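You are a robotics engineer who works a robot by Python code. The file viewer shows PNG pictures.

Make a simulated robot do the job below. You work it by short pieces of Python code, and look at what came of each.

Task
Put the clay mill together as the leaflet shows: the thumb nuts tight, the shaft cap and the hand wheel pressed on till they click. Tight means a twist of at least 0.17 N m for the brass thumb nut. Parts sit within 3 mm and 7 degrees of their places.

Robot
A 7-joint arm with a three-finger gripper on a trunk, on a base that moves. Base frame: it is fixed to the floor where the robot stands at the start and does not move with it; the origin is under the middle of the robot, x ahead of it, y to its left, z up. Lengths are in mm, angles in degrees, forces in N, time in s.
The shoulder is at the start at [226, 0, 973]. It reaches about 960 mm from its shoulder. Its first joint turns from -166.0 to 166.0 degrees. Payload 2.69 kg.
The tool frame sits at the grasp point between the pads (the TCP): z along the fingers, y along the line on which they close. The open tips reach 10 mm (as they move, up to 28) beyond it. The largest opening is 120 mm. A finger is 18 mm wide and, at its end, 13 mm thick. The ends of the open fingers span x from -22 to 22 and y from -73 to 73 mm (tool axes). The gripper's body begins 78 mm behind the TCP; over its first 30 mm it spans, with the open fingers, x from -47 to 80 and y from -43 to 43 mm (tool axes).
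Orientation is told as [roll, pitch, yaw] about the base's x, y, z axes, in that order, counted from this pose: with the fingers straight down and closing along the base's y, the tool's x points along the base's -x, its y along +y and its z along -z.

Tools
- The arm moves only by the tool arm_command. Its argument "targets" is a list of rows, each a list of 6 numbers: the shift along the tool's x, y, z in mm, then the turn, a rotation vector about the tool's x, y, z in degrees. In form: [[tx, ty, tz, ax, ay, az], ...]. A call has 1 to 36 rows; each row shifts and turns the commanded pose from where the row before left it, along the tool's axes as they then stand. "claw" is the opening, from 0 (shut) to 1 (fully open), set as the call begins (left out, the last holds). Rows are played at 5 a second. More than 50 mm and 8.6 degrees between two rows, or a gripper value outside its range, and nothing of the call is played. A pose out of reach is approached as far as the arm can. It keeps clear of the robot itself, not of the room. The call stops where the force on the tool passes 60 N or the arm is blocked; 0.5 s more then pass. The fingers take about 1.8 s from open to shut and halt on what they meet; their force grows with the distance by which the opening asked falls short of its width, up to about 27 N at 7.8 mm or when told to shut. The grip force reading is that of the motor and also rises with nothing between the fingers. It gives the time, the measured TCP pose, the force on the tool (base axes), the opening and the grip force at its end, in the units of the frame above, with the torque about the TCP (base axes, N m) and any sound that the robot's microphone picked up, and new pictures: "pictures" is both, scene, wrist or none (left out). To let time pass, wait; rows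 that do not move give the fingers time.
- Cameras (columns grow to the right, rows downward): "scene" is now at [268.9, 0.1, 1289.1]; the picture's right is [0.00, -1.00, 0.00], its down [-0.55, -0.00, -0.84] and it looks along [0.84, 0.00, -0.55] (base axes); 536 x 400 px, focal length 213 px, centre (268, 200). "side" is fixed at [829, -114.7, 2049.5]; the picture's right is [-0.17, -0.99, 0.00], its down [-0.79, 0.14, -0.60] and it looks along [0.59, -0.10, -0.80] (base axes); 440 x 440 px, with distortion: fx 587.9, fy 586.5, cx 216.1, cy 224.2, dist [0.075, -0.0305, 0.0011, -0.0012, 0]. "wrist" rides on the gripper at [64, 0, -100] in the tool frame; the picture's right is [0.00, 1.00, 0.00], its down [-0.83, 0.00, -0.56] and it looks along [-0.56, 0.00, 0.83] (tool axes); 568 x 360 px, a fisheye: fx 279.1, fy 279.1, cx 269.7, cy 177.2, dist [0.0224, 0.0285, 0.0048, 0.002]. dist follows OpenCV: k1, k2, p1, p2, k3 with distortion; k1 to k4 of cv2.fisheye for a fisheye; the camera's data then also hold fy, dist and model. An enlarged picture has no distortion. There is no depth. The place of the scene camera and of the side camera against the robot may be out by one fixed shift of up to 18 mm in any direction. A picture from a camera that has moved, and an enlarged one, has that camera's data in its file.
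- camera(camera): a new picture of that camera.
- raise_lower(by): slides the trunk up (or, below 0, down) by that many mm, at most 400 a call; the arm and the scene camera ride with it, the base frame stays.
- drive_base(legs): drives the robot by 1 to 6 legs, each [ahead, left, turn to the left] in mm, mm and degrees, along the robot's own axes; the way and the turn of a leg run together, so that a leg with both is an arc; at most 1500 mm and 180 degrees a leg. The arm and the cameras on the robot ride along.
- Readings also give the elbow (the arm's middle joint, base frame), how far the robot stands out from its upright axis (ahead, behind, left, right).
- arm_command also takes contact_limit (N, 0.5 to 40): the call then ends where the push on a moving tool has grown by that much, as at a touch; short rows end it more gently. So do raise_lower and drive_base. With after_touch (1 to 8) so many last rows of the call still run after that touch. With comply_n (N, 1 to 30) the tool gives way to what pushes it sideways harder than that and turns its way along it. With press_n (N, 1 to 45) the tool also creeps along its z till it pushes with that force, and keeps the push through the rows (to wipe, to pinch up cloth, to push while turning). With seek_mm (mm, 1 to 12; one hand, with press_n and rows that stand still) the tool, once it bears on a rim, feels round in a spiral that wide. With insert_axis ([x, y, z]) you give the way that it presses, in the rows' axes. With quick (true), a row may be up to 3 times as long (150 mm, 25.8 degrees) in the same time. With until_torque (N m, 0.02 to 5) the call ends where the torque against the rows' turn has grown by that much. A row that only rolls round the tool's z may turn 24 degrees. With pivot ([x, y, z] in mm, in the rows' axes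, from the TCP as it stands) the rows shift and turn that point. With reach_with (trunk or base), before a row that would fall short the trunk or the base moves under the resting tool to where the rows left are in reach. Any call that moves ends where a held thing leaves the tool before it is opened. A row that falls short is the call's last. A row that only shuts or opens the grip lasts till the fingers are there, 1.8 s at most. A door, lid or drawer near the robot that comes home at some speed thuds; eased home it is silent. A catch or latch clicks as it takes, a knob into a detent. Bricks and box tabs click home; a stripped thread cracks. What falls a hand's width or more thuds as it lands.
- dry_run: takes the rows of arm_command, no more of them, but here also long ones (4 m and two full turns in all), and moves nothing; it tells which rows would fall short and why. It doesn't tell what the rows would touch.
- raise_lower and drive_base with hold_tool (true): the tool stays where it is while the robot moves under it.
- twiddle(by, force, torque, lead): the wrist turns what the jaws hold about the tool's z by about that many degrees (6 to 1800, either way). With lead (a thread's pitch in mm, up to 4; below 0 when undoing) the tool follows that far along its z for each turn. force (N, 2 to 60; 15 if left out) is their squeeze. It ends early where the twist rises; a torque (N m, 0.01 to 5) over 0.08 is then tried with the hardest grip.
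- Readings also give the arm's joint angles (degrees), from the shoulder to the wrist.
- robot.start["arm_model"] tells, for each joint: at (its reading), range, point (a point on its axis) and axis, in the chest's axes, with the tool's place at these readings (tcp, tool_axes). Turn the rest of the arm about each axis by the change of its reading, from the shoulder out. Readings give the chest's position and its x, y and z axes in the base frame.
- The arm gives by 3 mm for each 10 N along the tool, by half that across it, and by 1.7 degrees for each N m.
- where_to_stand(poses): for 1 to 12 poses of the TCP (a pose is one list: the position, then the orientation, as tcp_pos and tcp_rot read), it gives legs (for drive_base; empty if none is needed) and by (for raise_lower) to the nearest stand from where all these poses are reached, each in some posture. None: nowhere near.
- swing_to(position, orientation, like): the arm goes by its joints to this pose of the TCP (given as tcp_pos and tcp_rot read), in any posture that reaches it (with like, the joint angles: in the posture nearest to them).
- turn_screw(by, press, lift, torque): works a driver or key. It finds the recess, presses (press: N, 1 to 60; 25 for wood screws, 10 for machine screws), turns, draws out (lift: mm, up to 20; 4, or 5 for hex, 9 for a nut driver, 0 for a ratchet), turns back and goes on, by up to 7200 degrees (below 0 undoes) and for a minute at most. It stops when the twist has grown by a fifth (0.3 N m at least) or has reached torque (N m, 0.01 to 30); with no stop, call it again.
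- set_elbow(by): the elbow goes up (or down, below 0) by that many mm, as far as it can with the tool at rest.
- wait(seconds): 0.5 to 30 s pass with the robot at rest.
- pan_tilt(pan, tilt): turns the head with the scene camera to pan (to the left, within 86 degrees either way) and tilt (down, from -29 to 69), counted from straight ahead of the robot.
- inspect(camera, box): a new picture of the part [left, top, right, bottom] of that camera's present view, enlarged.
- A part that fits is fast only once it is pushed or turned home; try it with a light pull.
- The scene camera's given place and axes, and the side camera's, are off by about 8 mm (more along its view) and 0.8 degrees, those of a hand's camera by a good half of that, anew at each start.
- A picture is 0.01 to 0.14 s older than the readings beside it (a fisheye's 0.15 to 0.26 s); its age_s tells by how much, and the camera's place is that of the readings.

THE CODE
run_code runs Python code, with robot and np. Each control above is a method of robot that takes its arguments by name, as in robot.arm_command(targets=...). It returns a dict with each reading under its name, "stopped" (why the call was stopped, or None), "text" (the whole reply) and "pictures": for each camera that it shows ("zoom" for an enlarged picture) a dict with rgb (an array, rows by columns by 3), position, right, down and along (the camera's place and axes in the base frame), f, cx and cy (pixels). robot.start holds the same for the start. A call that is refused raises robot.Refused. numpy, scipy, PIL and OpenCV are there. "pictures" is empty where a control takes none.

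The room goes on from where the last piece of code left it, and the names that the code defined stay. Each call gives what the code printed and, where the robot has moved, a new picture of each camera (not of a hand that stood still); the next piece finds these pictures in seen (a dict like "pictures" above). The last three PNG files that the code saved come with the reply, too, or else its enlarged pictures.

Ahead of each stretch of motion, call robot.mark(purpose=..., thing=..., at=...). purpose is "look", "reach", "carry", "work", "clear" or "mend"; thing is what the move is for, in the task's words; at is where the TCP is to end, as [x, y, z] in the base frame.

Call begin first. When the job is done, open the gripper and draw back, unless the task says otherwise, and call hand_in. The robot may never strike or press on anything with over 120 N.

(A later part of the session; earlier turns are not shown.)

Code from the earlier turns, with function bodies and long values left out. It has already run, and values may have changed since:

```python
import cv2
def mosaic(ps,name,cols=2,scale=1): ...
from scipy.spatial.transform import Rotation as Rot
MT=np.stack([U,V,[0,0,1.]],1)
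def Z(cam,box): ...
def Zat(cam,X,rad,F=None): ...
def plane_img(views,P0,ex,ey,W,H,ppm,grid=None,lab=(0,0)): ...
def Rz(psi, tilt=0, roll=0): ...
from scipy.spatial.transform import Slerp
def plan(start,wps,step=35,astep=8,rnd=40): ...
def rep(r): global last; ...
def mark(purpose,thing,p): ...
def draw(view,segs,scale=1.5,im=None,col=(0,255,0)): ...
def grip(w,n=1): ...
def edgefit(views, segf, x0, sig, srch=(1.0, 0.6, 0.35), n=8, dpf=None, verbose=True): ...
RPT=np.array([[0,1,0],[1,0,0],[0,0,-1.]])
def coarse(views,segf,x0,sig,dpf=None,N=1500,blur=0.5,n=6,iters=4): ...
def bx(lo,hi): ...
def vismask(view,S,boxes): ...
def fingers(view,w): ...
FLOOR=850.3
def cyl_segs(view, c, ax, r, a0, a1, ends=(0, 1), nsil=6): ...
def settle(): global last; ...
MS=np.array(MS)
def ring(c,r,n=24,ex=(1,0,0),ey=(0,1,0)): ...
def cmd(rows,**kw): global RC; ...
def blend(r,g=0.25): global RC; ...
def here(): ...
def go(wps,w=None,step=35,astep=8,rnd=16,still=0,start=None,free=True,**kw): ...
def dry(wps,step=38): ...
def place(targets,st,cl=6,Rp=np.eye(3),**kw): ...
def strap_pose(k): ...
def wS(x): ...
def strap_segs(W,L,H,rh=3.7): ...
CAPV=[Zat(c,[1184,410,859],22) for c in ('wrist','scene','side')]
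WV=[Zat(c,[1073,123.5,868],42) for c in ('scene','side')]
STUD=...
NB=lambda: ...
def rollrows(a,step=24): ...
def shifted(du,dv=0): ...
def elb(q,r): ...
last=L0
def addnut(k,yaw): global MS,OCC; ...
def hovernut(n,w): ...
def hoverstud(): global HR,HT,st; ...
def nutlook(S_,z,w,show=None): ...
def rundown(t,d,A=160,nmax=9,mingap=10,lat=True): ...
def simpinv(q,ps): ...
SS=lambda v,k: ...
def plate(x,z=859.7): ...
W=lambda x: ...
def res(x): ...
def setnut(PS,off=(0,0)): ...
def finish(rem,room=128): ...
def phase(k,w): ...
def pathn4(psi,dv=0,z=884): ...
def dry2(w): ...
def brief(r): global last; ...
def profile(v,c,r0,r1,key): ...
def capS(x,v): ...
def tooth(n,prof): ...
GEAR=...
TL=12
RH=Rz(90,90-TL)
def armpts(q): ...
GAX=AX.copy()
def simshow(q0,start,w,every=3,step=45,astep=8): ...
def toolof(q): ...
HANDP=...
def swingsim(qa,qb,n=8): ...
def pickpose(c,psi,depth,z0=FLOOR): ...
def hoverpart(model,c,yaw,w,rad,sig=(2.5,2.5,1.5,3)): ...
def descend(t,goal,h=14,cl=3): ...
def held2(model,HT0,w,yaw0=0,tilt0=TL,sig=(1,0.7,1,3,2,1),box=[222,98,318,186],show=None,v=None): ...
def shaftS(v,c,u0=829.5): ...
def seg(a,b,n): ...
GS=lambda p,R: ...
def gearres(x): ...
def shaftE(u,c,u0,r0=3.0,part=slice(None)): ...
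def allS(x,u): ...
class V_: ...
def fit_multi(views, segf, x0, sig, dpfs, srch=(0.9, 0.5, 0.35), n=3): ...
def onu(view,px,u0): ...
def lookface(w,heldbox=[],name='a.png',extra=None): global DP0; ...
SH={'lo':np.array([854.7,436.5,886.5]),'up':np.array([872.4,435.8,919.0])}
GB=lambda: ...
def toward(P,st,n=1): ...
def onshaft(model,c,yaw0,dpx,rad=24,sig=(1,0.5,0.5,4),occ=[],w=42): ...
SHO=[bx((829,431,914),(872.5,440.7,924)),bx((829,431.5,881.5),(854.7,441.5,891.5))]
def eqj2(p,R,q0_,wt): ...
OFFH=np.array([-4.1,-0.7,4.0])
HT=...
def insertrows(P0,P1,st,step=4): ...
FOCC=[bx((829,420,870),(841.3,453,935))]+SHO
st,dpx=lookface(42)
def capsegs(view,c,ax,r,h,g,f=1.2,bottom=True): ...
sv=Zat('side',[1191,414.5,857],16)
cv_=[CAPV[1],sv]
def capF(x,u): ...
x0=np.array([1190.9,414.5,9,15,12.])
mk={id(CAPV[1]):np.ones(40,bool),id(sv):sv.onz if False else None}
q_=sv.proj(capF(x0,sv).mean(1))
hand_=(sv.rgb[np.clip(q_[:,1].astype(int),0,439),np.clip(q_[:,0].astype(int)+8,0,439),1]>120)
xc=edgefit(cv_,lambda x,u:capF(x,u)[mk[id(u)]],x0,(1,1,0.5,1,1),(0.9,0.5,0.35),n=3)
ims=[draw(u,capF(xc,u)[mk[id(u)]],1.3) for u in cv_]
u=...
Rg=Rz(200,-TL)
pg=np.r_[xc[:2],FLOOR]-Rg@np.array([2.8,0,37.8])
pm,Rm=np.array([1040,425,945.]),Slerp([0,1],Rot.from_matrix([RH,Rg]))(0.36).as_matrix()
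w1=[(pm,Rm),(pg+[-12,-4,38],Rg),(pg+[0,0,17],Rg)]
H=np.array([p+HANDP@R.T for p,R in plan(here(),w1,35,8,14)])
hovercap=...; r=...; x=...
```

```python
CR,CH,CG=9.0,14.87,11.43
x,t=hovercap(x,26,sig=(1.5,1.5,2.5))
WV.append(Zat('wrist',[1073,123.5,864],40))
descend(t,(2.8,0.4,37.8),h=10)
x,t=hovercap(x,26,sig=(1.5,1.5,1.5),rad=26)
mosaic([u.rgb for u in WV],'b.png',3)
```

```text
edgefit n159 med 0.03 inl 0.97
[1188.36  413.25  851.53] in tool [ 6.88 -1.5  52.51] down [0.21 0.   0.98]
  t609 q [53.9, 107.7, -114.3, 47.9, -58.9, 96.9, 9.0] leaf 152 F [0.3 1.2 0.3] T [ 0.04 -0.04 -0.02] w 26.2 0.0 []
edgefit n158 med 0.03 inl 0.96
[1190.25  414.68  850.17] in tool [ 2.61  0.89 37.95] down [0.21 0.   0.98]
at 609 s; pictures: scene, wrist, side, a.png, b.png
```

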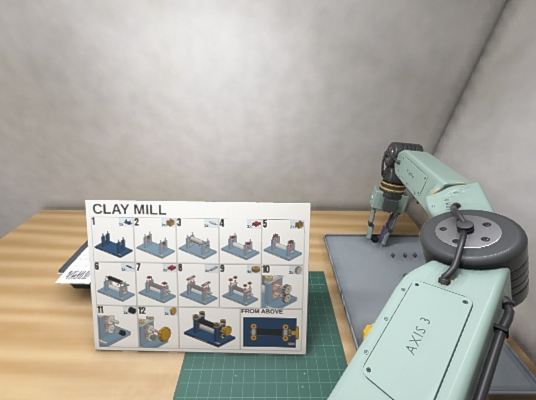

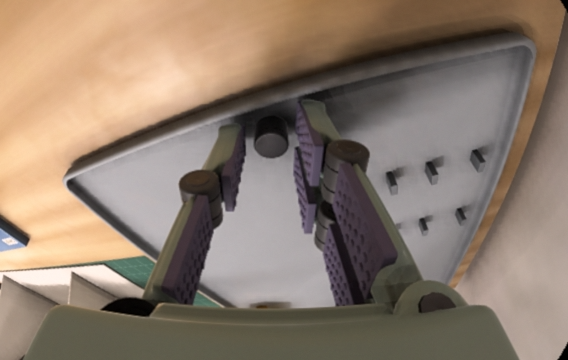

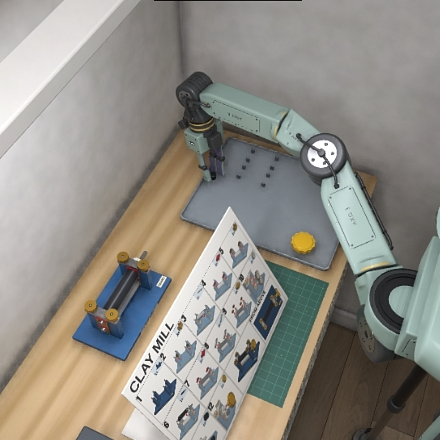

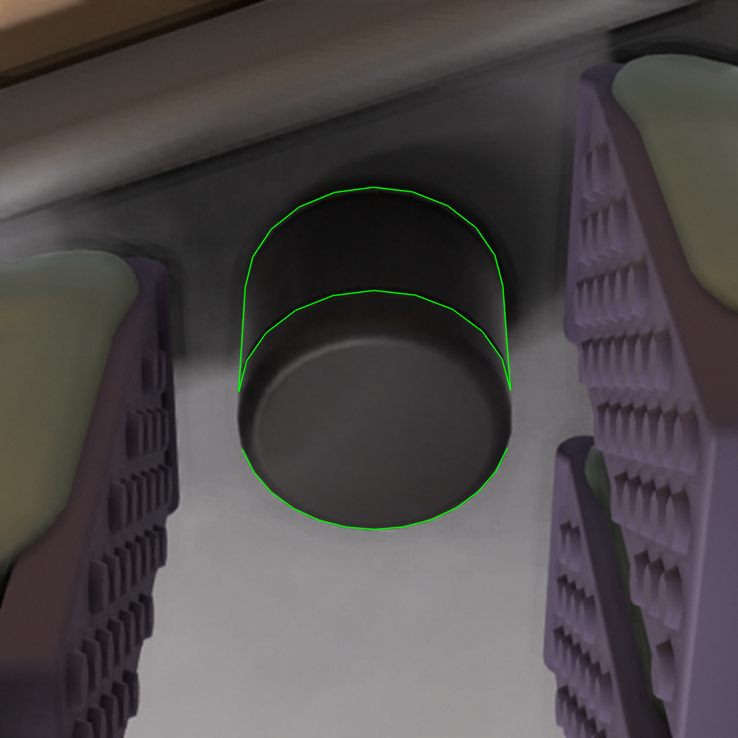

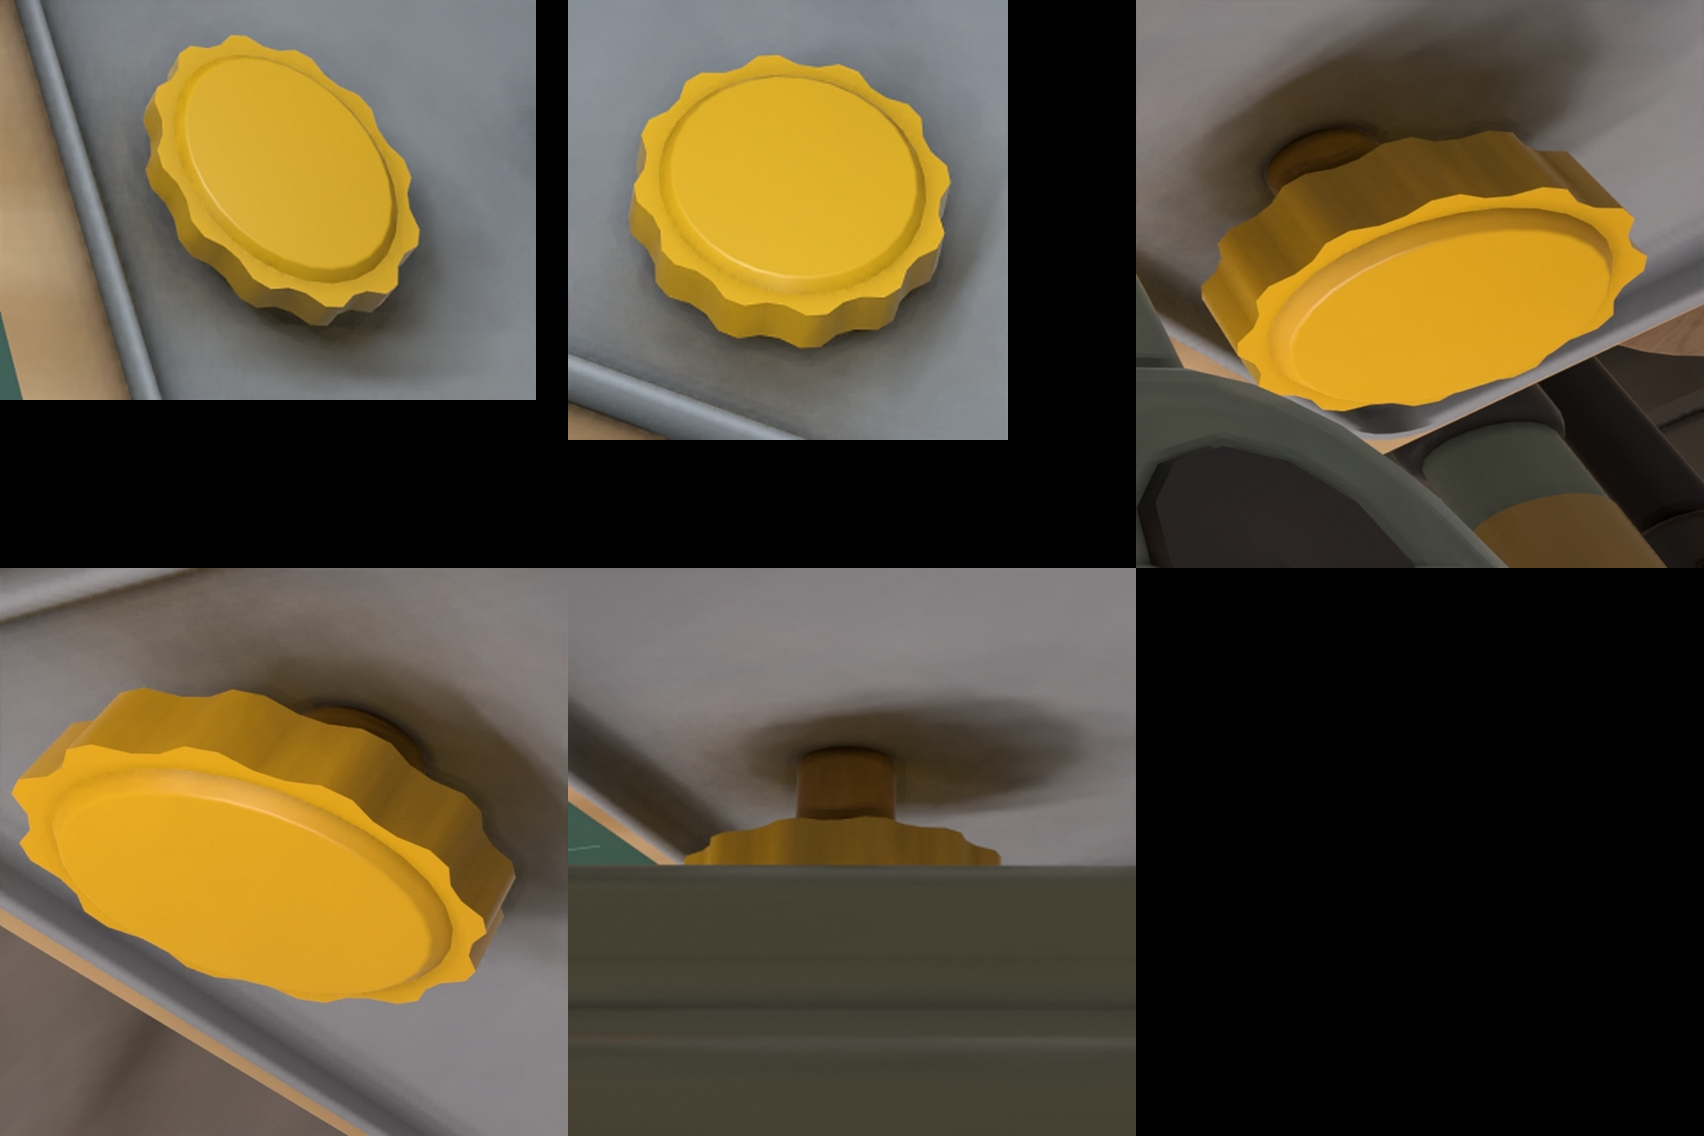

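```python
grip(0)
HT=np.array([2.6,0.9,37.9])
mark('carry','shaft cap',np.array([842,436,886.5])-RH@HT)
p,R=here();ph=np.array([880,436,886.5])+OFFH-RH@HT
wa=[(p+[-3,-4,36],R),(pm-[0,0,8],Rm)]
q=simshow(last['joint angles'],here(),wa+[(ph,RH),(ph-[40,0,0],RH)],4)
if armpts(q)[3][2]>975:
    r=go(wa+[(ph,RH)],comply_n=25,rnd=18)
else:
    r=go(wa,comply_n=25,rnd=18);r=robot.set_elbow(by=float(min(150,1020-armpts(q)[3][2])));rep(r)
    q=simshow(last['joint angles'],here(),[(ph,RH),(ph-[40,0,0],RH)],4)
    if armpts(q)[3][2]>975: r=go([(ph,RH)],comply_n=25)
settle()
def heldcap(HT0,show=None,tilt0=TL):
    u=Z('wrist',[245,112,297,172]);p,R=u.tool()
    def pose(x): return np.array(HT0)+x[:3],Rot.from_euler('yx',[tilt0+x[3],x[4]],degrees=True).as_matrix()@RPT
    def W(x): t,Rp=pose(x);return capsegs(u,p+R@t,R@Rp[:,2],CR,CH,CG)
    S0=W(np.zeros(5));m=abs(((S0.mean(1)-p)@R)[:,1]-HT0[1])<7.6;m[:8]=False;f=lambda x,u:W(x)[m];sg=(0.7,0.5,0.8,2,1)
    x=coarse([u],f,np.zeros(5),sg,N=500,n=2,blur=0.2);x=edgefit([u],f,x,sg,(0.5,0.35,0.25),n=4);t,Rp=pose(x);print('cap held',t,'tilt %.1f %.1f'%(tilt0+x[3],x[4]))
    if show is not None: show.append(draw(u,f(x,u),1))
    return t,Rp
sh=[];HT,HR=heldcap(HT,sh);CB=lambda:[(HT+HR@[0,0,7.5],HR,np.array([9,9,7.5]))]
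st,dpx=lookface(17,CB());print('cap mouth',st[0]+st[1]@HT,'axis',(st[1]@HR[:,2]).round(3));mosaic(sh+[Zat('side',[875,436,890],30).rgb],'b.png',2)
```

```text
t610 cam [1190.43  419.5   889.44] [200.38 -11.47   4.1 ] tcp-cam [-1.19 -0.49  0.46] F [-0.47 -0.55  0.1 ] T [ 0.01 -0.01 -0.02] w 16.7 g 26.8
    q [53.9, 107.7, -114.2, 47.9, -58.9, 97.0, 9.3] elbow [1107.  118. 1134.] leaf 152 trunk -3.0 stop: None ['mean force: [-0.17, -0.07, 0.19]', "joints allow a turn about the tool's z of: [170.0, -180.0]"]
[1190.  419.  889.] [  54.  107. -114.   48.  -59.   97.    9.] leaf 152 elbow [1108.  118. 1133.] wrist [1207.  465. 1119.]
[1145.  418.  928.] [  66.  110. -103.   65.  -53.   87.   -1.] leaf 198 elbow [1144.   54. 1157.] wrist [1200.  412. 1157.]
[1091.  422.  933.] [ 75. 102. -91.  76. -48.  79. -21.] leaf 209 elbow [1179.   11. 1111.] wrist [1209.  370. 1130.]
[1037.  425.  935.] [ 76.  89. -83.  77. -43.  79. -44.] leaf 194 elbow [1187.    8. 1036.] wrist [1215.  366. 1078.]
[956. 431. 910.] [ 69.  75. -77.  75. -39.  83. -69.] leaf 153 elbow [1161.   43.  952.] wrist [1176.  402.  989.]
[874. 434. 896.] [ 62.  68. -76.  75. -38.  83. -81.] leaf 117 elbow [1128.   75.  913.] wrist [1104.  434.  945.]
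t613 cam [1039.35  426.6   937.32] [130.2   14.64  50.53] tcp-cam [-0.37 -0.61  1.58] F [-0.83 -0.19  0.1 ] T [-0.01 -0.04 -0.05] w 16.7 g 26.0
    q [76.1, 88.9, -82.0, 77.3, -43.8, 79.3, -42.9] elbow [1188.    8. 1037.] leaf 195 trunk -3.0 stop: None ["joints allow a turn about the tool's z of: [250.0, -140.0]"]
    aim error [-0.38  1.1   0.56] cmd [130.27  14.61  50.51]
t614 cam [1039.34  426.97  937.23] [130.27  14.73  50.41] tcp-cam [-0.44 -0.68  1.67] F [-0.   -0.72  0.1 ] T [0.   0.01 0.01] w 16.7 g 26.7
    q [74.7, 108.0, -106.4, 77.4, -15.0, 69.8, -59.9] elbow [1170.   13. 1140.] leaf 213 trunk -3.0 stop: None []
[1040.  426.  938.] [  75.  108. -106.   77.  -15.   70.  -60.] leaf 212 elbow [1171.   13. 1140.] wrist [1215.  367. 1082.]
[957. 432. 910.] [  70.   92. -100.   75.  -14.   75.  -84.] leaf 178 elbow [1173.   44. 1043.] wrist [1177.  402.  991.]
[874. 434. 896.] [ 63.  84. -97.  76. -15.  76. -95.] leaf 145 elbow [1150.   79.  997.] wrist [1104.  434.  945.]
t616 cam [914.52 433.56 895.26] [89.83  0.12 77.9 ] tcp-cam [-0.76  0.6   0.34] F [ 0.53  0.47 -0.1 ] T [ 0.01 -0.01  0.01] w 16.7 g 26.9
    q [64.1, 82.8, -94.5, 70.2, -16.5, 81.9, -95.1] elbow [1153.   74.  989.] leaf 146 trunk -3.0 stop: None ["joints allow a turn about the tool's z of: [300.0, -90.0]"]
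    aim error [ 1.08 -0.74 -0.96] cmd [89.99  0.01 77.97]
edgefit n96 med 0.02 inl 0.99
cap held [ 2.89  0.74 37.31] tilt 12.5 0.7
edgefit n229 med 0.04 inl 0.95
dp [ 3.26  0.73 -3.51] [-0.08  0.07  0.09]
cap mouth [880.45 434.87 886.62] axis [ 1.    0.01 -0.01]
at 616 s; pictures: scene, wrist, side, a.png, b.png
```

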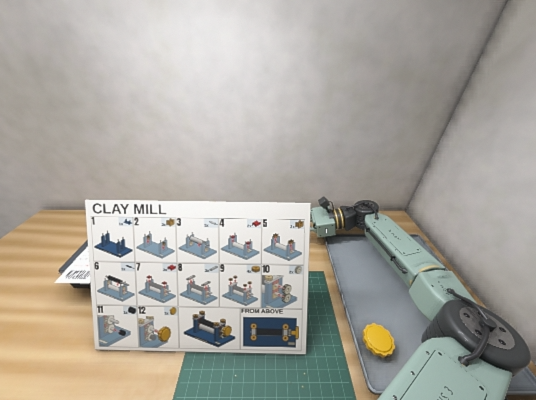

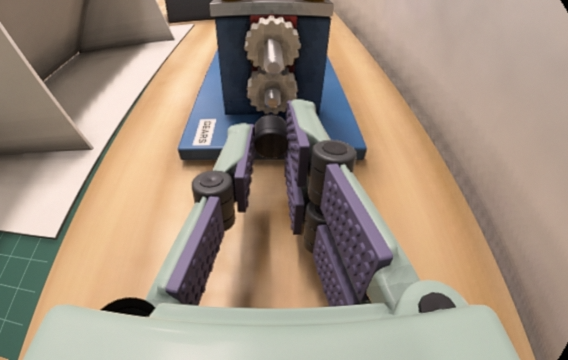

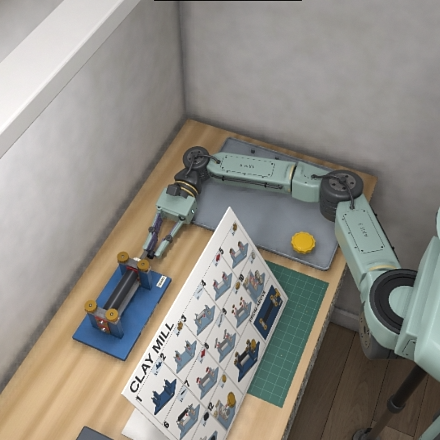

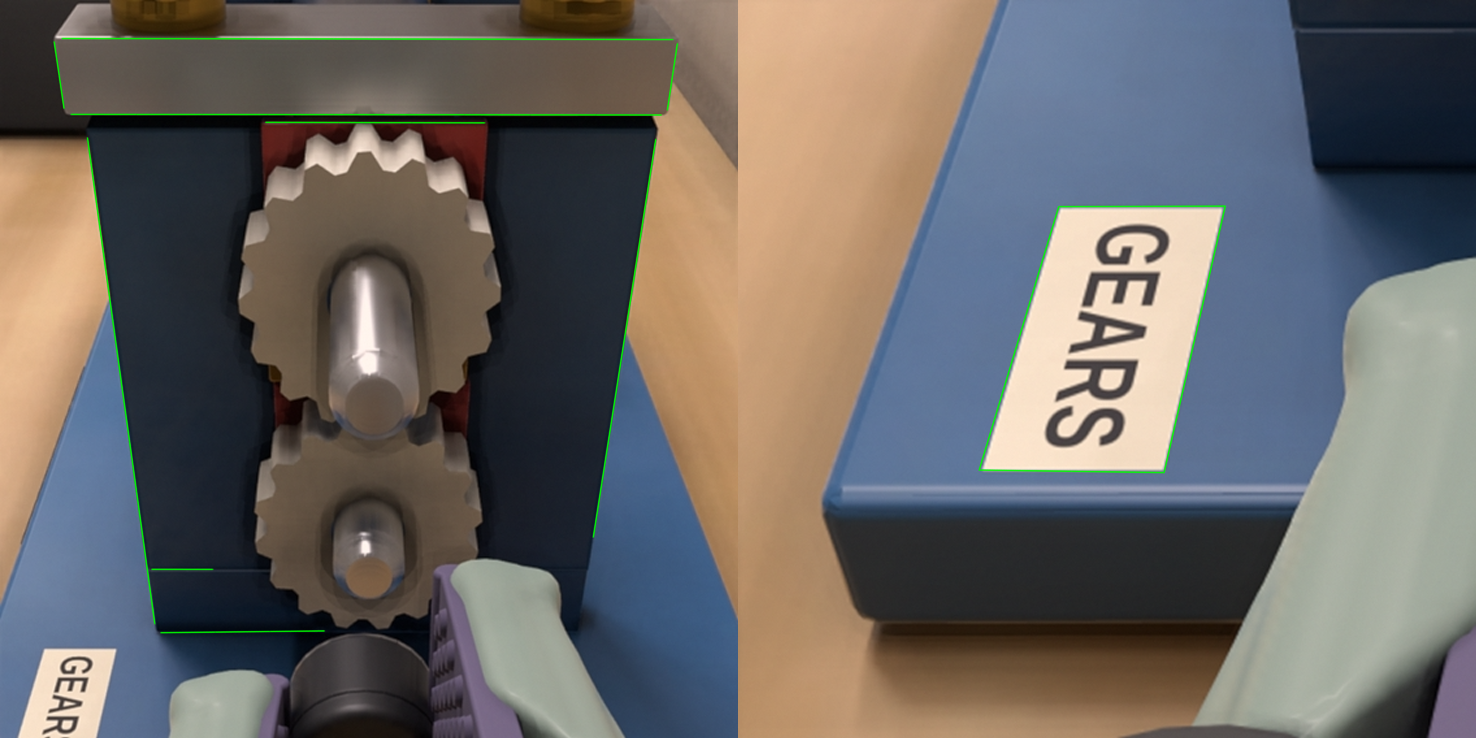

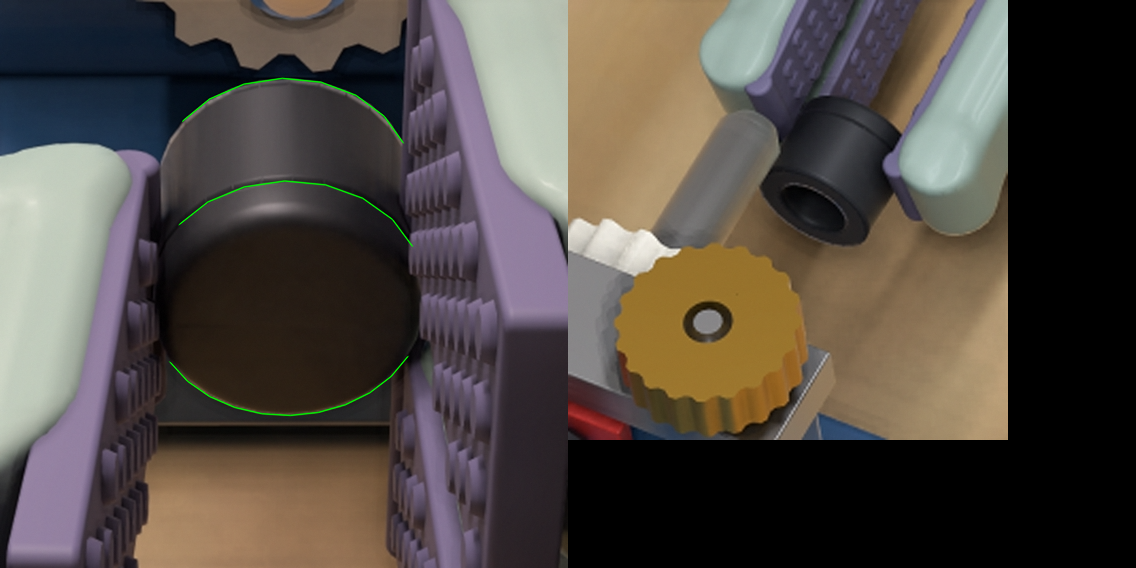

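```python
s=Zat('side',[882,436,888],20);g=st[0]+st[1]@HT
f=lambda x,u:np.array(ring(g+x,5.3,20,(0,1,0),(0,0,1)));xg=edgefit([s],f,np.zeros(3),(1,1,0.01),(0.9,0.5,0.35),n=3);print('side offset',xg)
mosaic([draw(s,list(f(xg,s))+list(ring(g+xg,9,24,(0,1,0),(0,0,1))),1.5)],'c.png',1)
if np.hypot(xg[0]*0.9,xg[1])<1.5:
    r=cmd(insertrows([858,436.0,886.5],[841,436.0,886.5],st,2.5),comply_n=2,contact_limit=5);brief(r);settle();print(MT.T@np.array(last['mean force']))
    sh=[];HT2,HR2=heldcap(HT,sh)
    st,dpx=lookface(17,CB());print('cap mouth',st[0]+st[1]@HT2);mosaic(sh,'b.png',1)
```

```text
edgefit n60 med 0.04 inl 0.85
side offset [-0.63 -0.22 -0.  ]
  t619 q [63.6, 82.2, -94.2, 75.1, -17.5, 76.5, -93.2] leaf 143 F [1.3 0.2 0.1] T [ 0.01 -0.01 -0.01] w 16.7 26.9 ["stopped in row 12: the force on the tool changed by as much as was asked; the commanded pose now lies on the row's line, as far along as the tool got"]
[1.63 0.22 0.42]
edgefit n96 med 0.02 inl 0.99
cap held [ 2.87  0.77 37.31] tilt 12.3 0.6
edgefit n176 med 0.03 inl 0.97
dp [ 3.2   0.46 -2.43] [-0.14 -0.27 -0.26]
cap mouth [844.06 435.72 886.98]
at 620 s; pictures: scene, wrist, side, c.png, a.png, b.png
```

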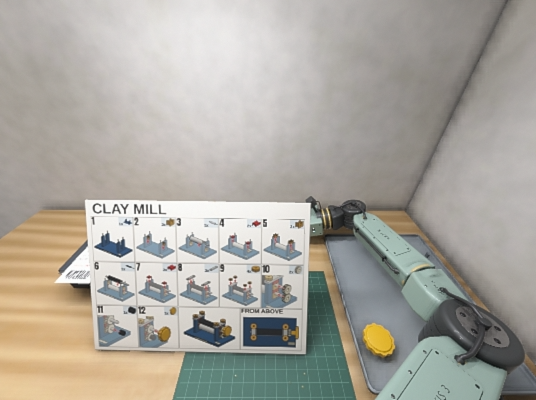

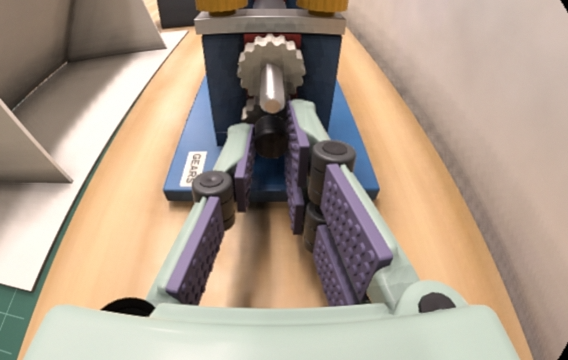

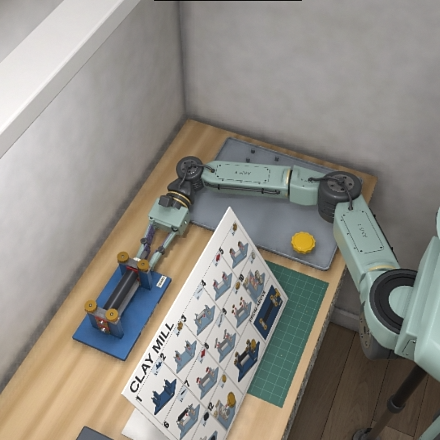

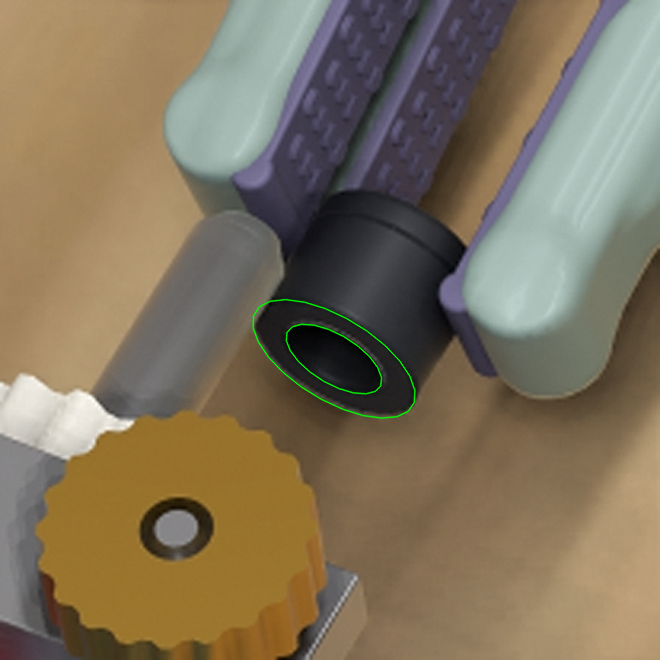

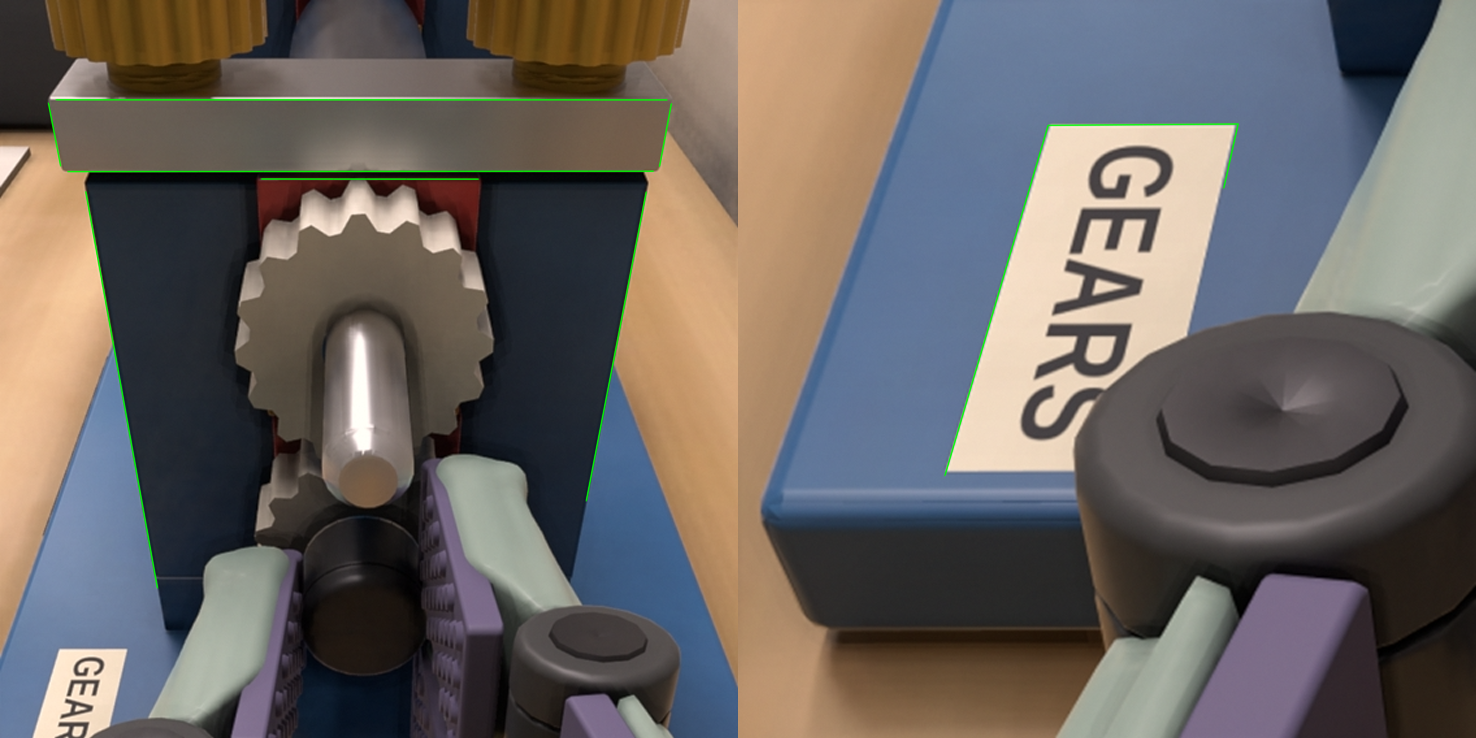

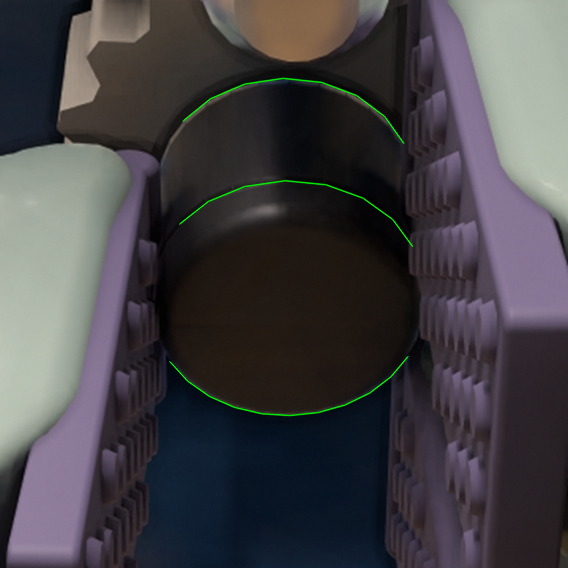

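```python
def millshift():
    u=Zat('side',[687,436,950],45);c=np.r_[STUD['LF'],943.85];ms=MS[(MS.mean(1)[:,0]<720)&(MS.mean(1)[:,2]>956)]
    f=lambda x,u:ms+[x[0],x[1],0];x=coarse([u],f,np.zeros(2),(2,2),N=400,n=2,blur=0.3);x=edgefit([u],f,x,(2,2),n=3,verbose=False);print('mill shift',x);return x
millshift()
mark('work','shaft cap',np.array([841.5,436,886.5])-RH@HT)
r=cmd([[*(0.8*GAX),0,0,0]]*8,comply_n=4,contact_limit=14);brief(r);print(r['text'][-300:]);settle();print(MT.T@np.array(last['mean force']))
millshift();sh=[];HT2,HR2=heldcap(HT,sh)
st,dpx=lookface(17,CB());print('cap mouth',st[0]+st[1]@HT2);mosaic(sh,'b.png',1)
```

```text
mill shift [-0.02 -0.01]
  t622 q [63.6, 82.4, -94.0, 75.6, -17.7, 75.9, -92.8] leaf 144 F [11.3 -0.6 -2.4] T [-0.04 -0.16 -0.01] w 16.7 27.0 ['heard: snap']
runk travel left (down, up): [-615.0, -2.0]
robot x, y, heading: [1147.6, -700.5, 56.4]
stands out: [817.0, 306.0, 306.0, 369.0]
chest position: [1219.5, -594.2, 1038.6]
chest axes: [[0.5513, 0.8343, -0.0001], [-0.8343, 0.5513, 0.0008], [0.0007, -0.0003, 1.0]]
head pan, tilt: [0.0, 34.9]
heard: snap
[11.31 -0.89 -2.17]
mill shift [-0.03 -0.01]
edgefit n87 med 0.02 inl 0.98
cap held [ 2.86  0.76 37.31] tilt 12.3 0.7
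edgefit n186 med 0.03 inl 0.92
dp [ 3.19 -0.98 -3.33] [-0.11 -0.21 -0.22]
cap mouth [842.8  436.66 888.41]
at 622 s; pictures: scene, wrist, side, a.png, b.png
```

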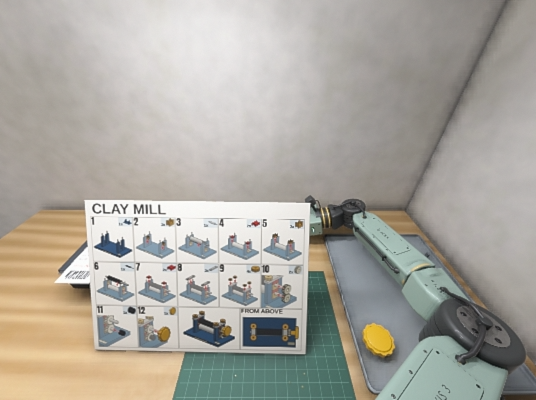

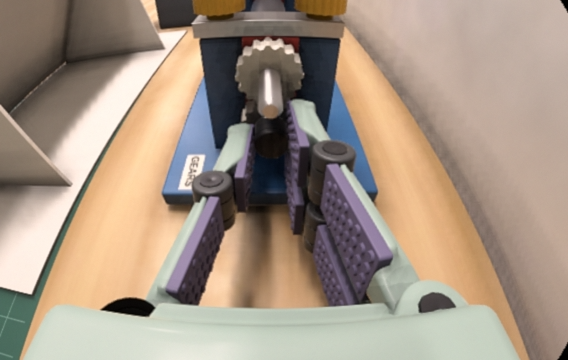

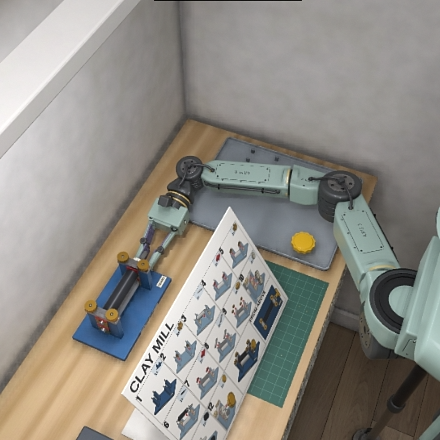

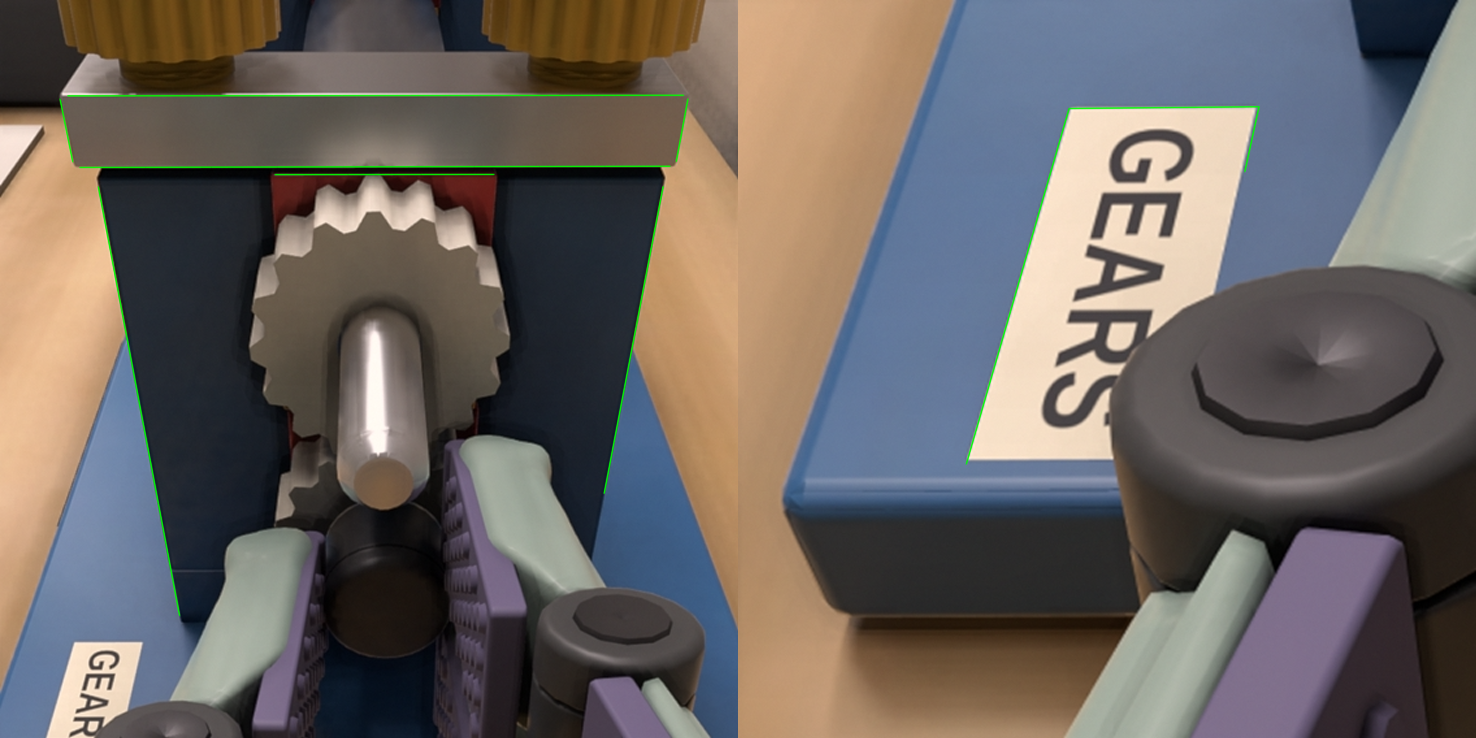

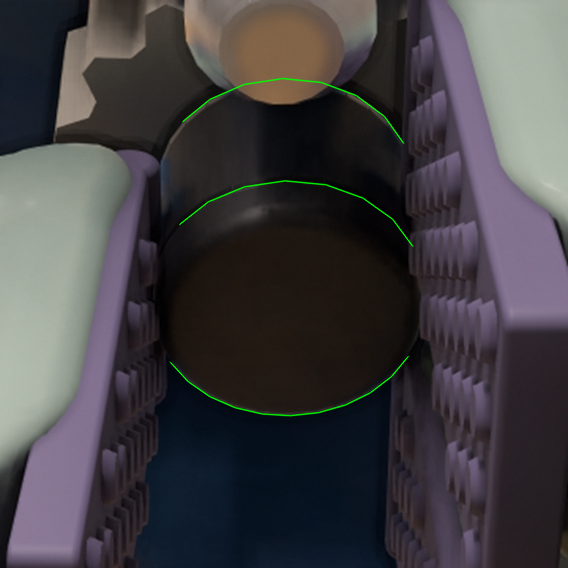

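```python
r=cmd([[*(-1.7*GAX),0,0,0]]*2,comply_n=4);brief(r)
r=cmd([[*(-1.0*GAX),0,0,0]]*7,comply_n=3,contact_limit=4.5);brief(r);settle();print(MT.T@np.array(last['mean force']))
sh=[];HT2,HR2=heldcap(HT,sh)
st,dpx=lookface(17,CB());print('cap mouth',st[0]+st[1]@HT2)
```

```text
t623 q [63.6, 82.4, -94.0, 75.4, -17.8, 76.2, -92.8] leaf 144 F [ 5.5  0.2 -1.8] T [ 0.04 -0.11 -0.03] w 16.7 27.0 []
  t625 q [63.6, 82.2, -93.8, 74.9, -17.8, 76.8, -92.9] leaf 143 F [-2.2 -0.1 -0.3] T [ 0.01 -0.05 -0.04] w 16.7 27.2 []
[-2.81  0.29 -0.46]
edgefit n96 med 0.02 inl 0.98
cap held [ 2.83  0.78 37.32] tilt 12.2 0.6
edgefit n177 med 0.03 inl 0.98
dp [ 3.86 -0.67 -2.68] [-0.03 -0.22 -0.24]
cap mouth [845.84 436.14 888.22]
at 625 s; pictures: scene, wrist, side, a.png
```

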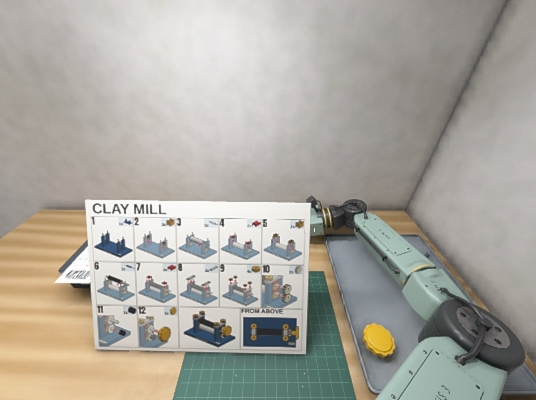

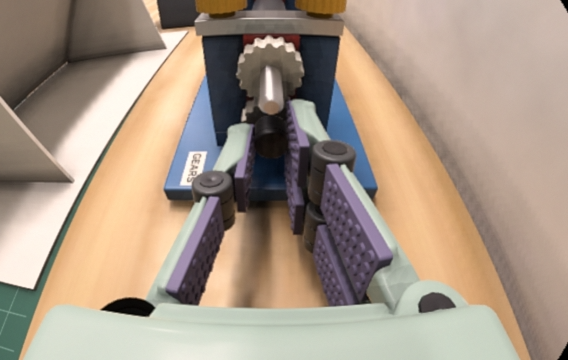

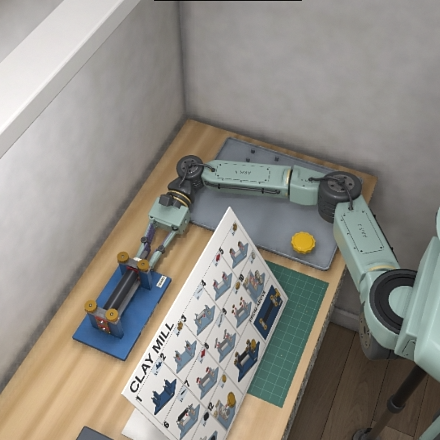

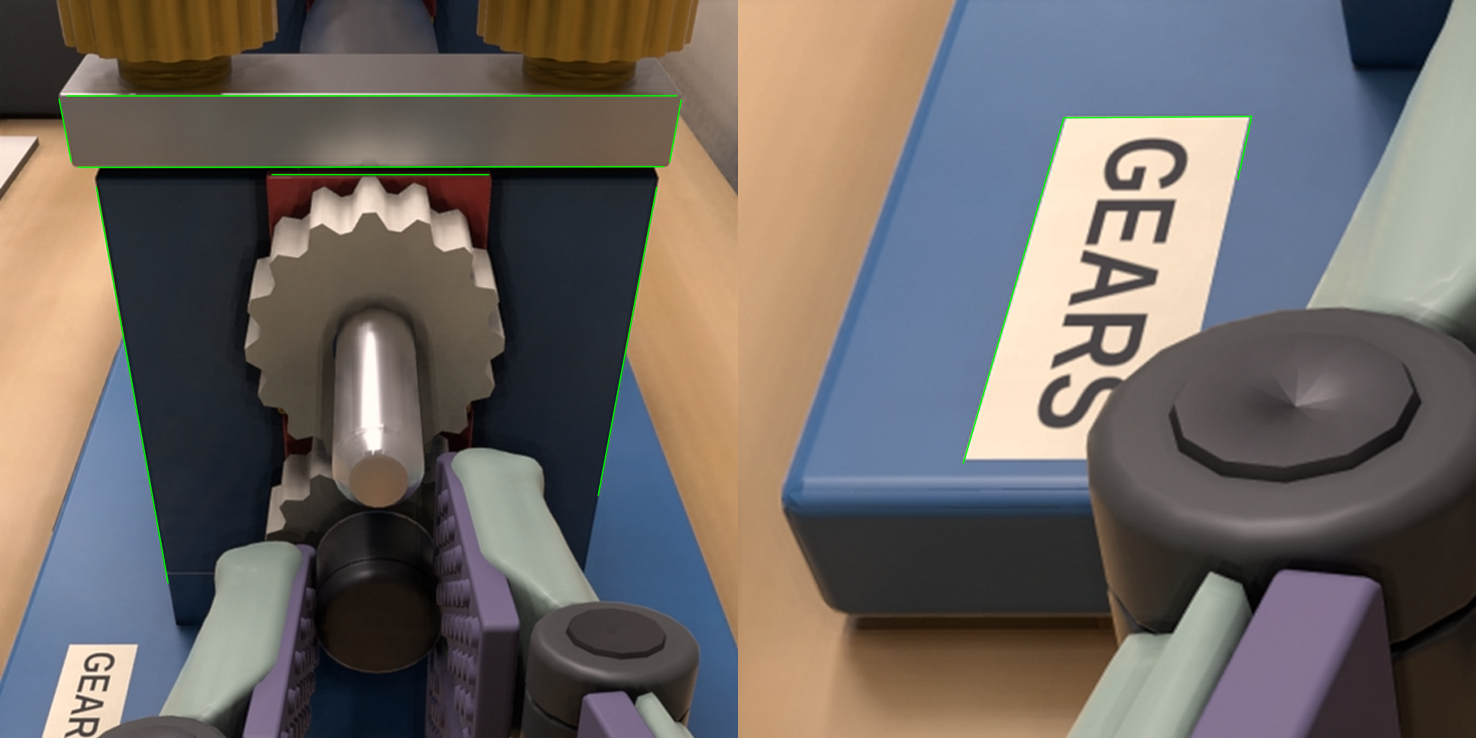

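```python
UP=RH.T@np.array([0,0,1.])
r=cmd([[*(1.5*GAX-0.35*UP),0,0,0]]*3,comply_n=4,contact_limit=7);brief(r);settle()
st,dpx=lookface(17,CB());print('cap mouth',st[0]+st[1]@HT2,MT.T@np.array(last['mean force']))
mark('clear','shaft cap',np.array([885,436,887])-RH@HT)
r=cmd([[0]*6]+[[*(-14*GAX),0,0,0]]*3,claw=28/120,comply_n=10);brief(r);settle()
FOCC+=[bx((843,427,877.5),(859,445,895.5))]
st,dpx=lookface(28)
CPO=[bx((843,427,877.5),(859,445,895.5))]
gl,YL=onshaft(GEAR,[829.5,436,886.5],8.5,dpx,occ=SHO+CPO,w=28)
u=Zat('wrist',[850,436,890],22);u.dp=dpx.copy();c0=np.array([843.5,436,886.5]);f=lambda x,u:capsegs(u,c0+x,(1,0,0),CR,CH,CG)
x_=coarse([u],f,np.zeros(3),(1.5,0.5,0.3),N=400,n=2,blur=0.2);x_=edgefit([u],f,x_,(1.5,0.5,0.2),(0.5,0.35,0.25),n=4);print('cap',c0+x_);mosaic([draw(u,f(x_,u),1.3)],'c.png',1)
```

```text
t626 q [63.7, 82.0, -93.8, 75.4, -17.9, 76.3, -92.8] leaf 143 F [0.5 1.1 0. ] T [ 0.02  0.05 -0.12] w 16.7 27.1 []
edgefit n181 med 0.04 inl 0.95
dp [ 2.69 -0.62 -2.79] [-0.12 -0.22 -0.28]
cap mouth [843.19 435.81 887.42] [ 0.48  0.55 -0.96]
  t628 q [64.2, 81.8, -92.9, 69.6, -18.1, 82.5, -94.0] leaf 145 F [-0.2 -0.4  0.1] T [ 0.02 -0.03  0.01] w 28.2 0.0 []
edgefit n207 med 0.03 inl 0.96
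dp [ 2.4  -2.36 -1.55] [-0.04 -0.16 -0.23]
edgefit n118 med 0.02 inl 0.98
on shaft [830.22 435.83 886.66] yaw 8.5
edgefit n160 med 0.02 inl 0.98
cap [843.57 435.86 887.4 ]
at 629 s; pictures: scene, wrist, side, a.png, b.png, c.png
```

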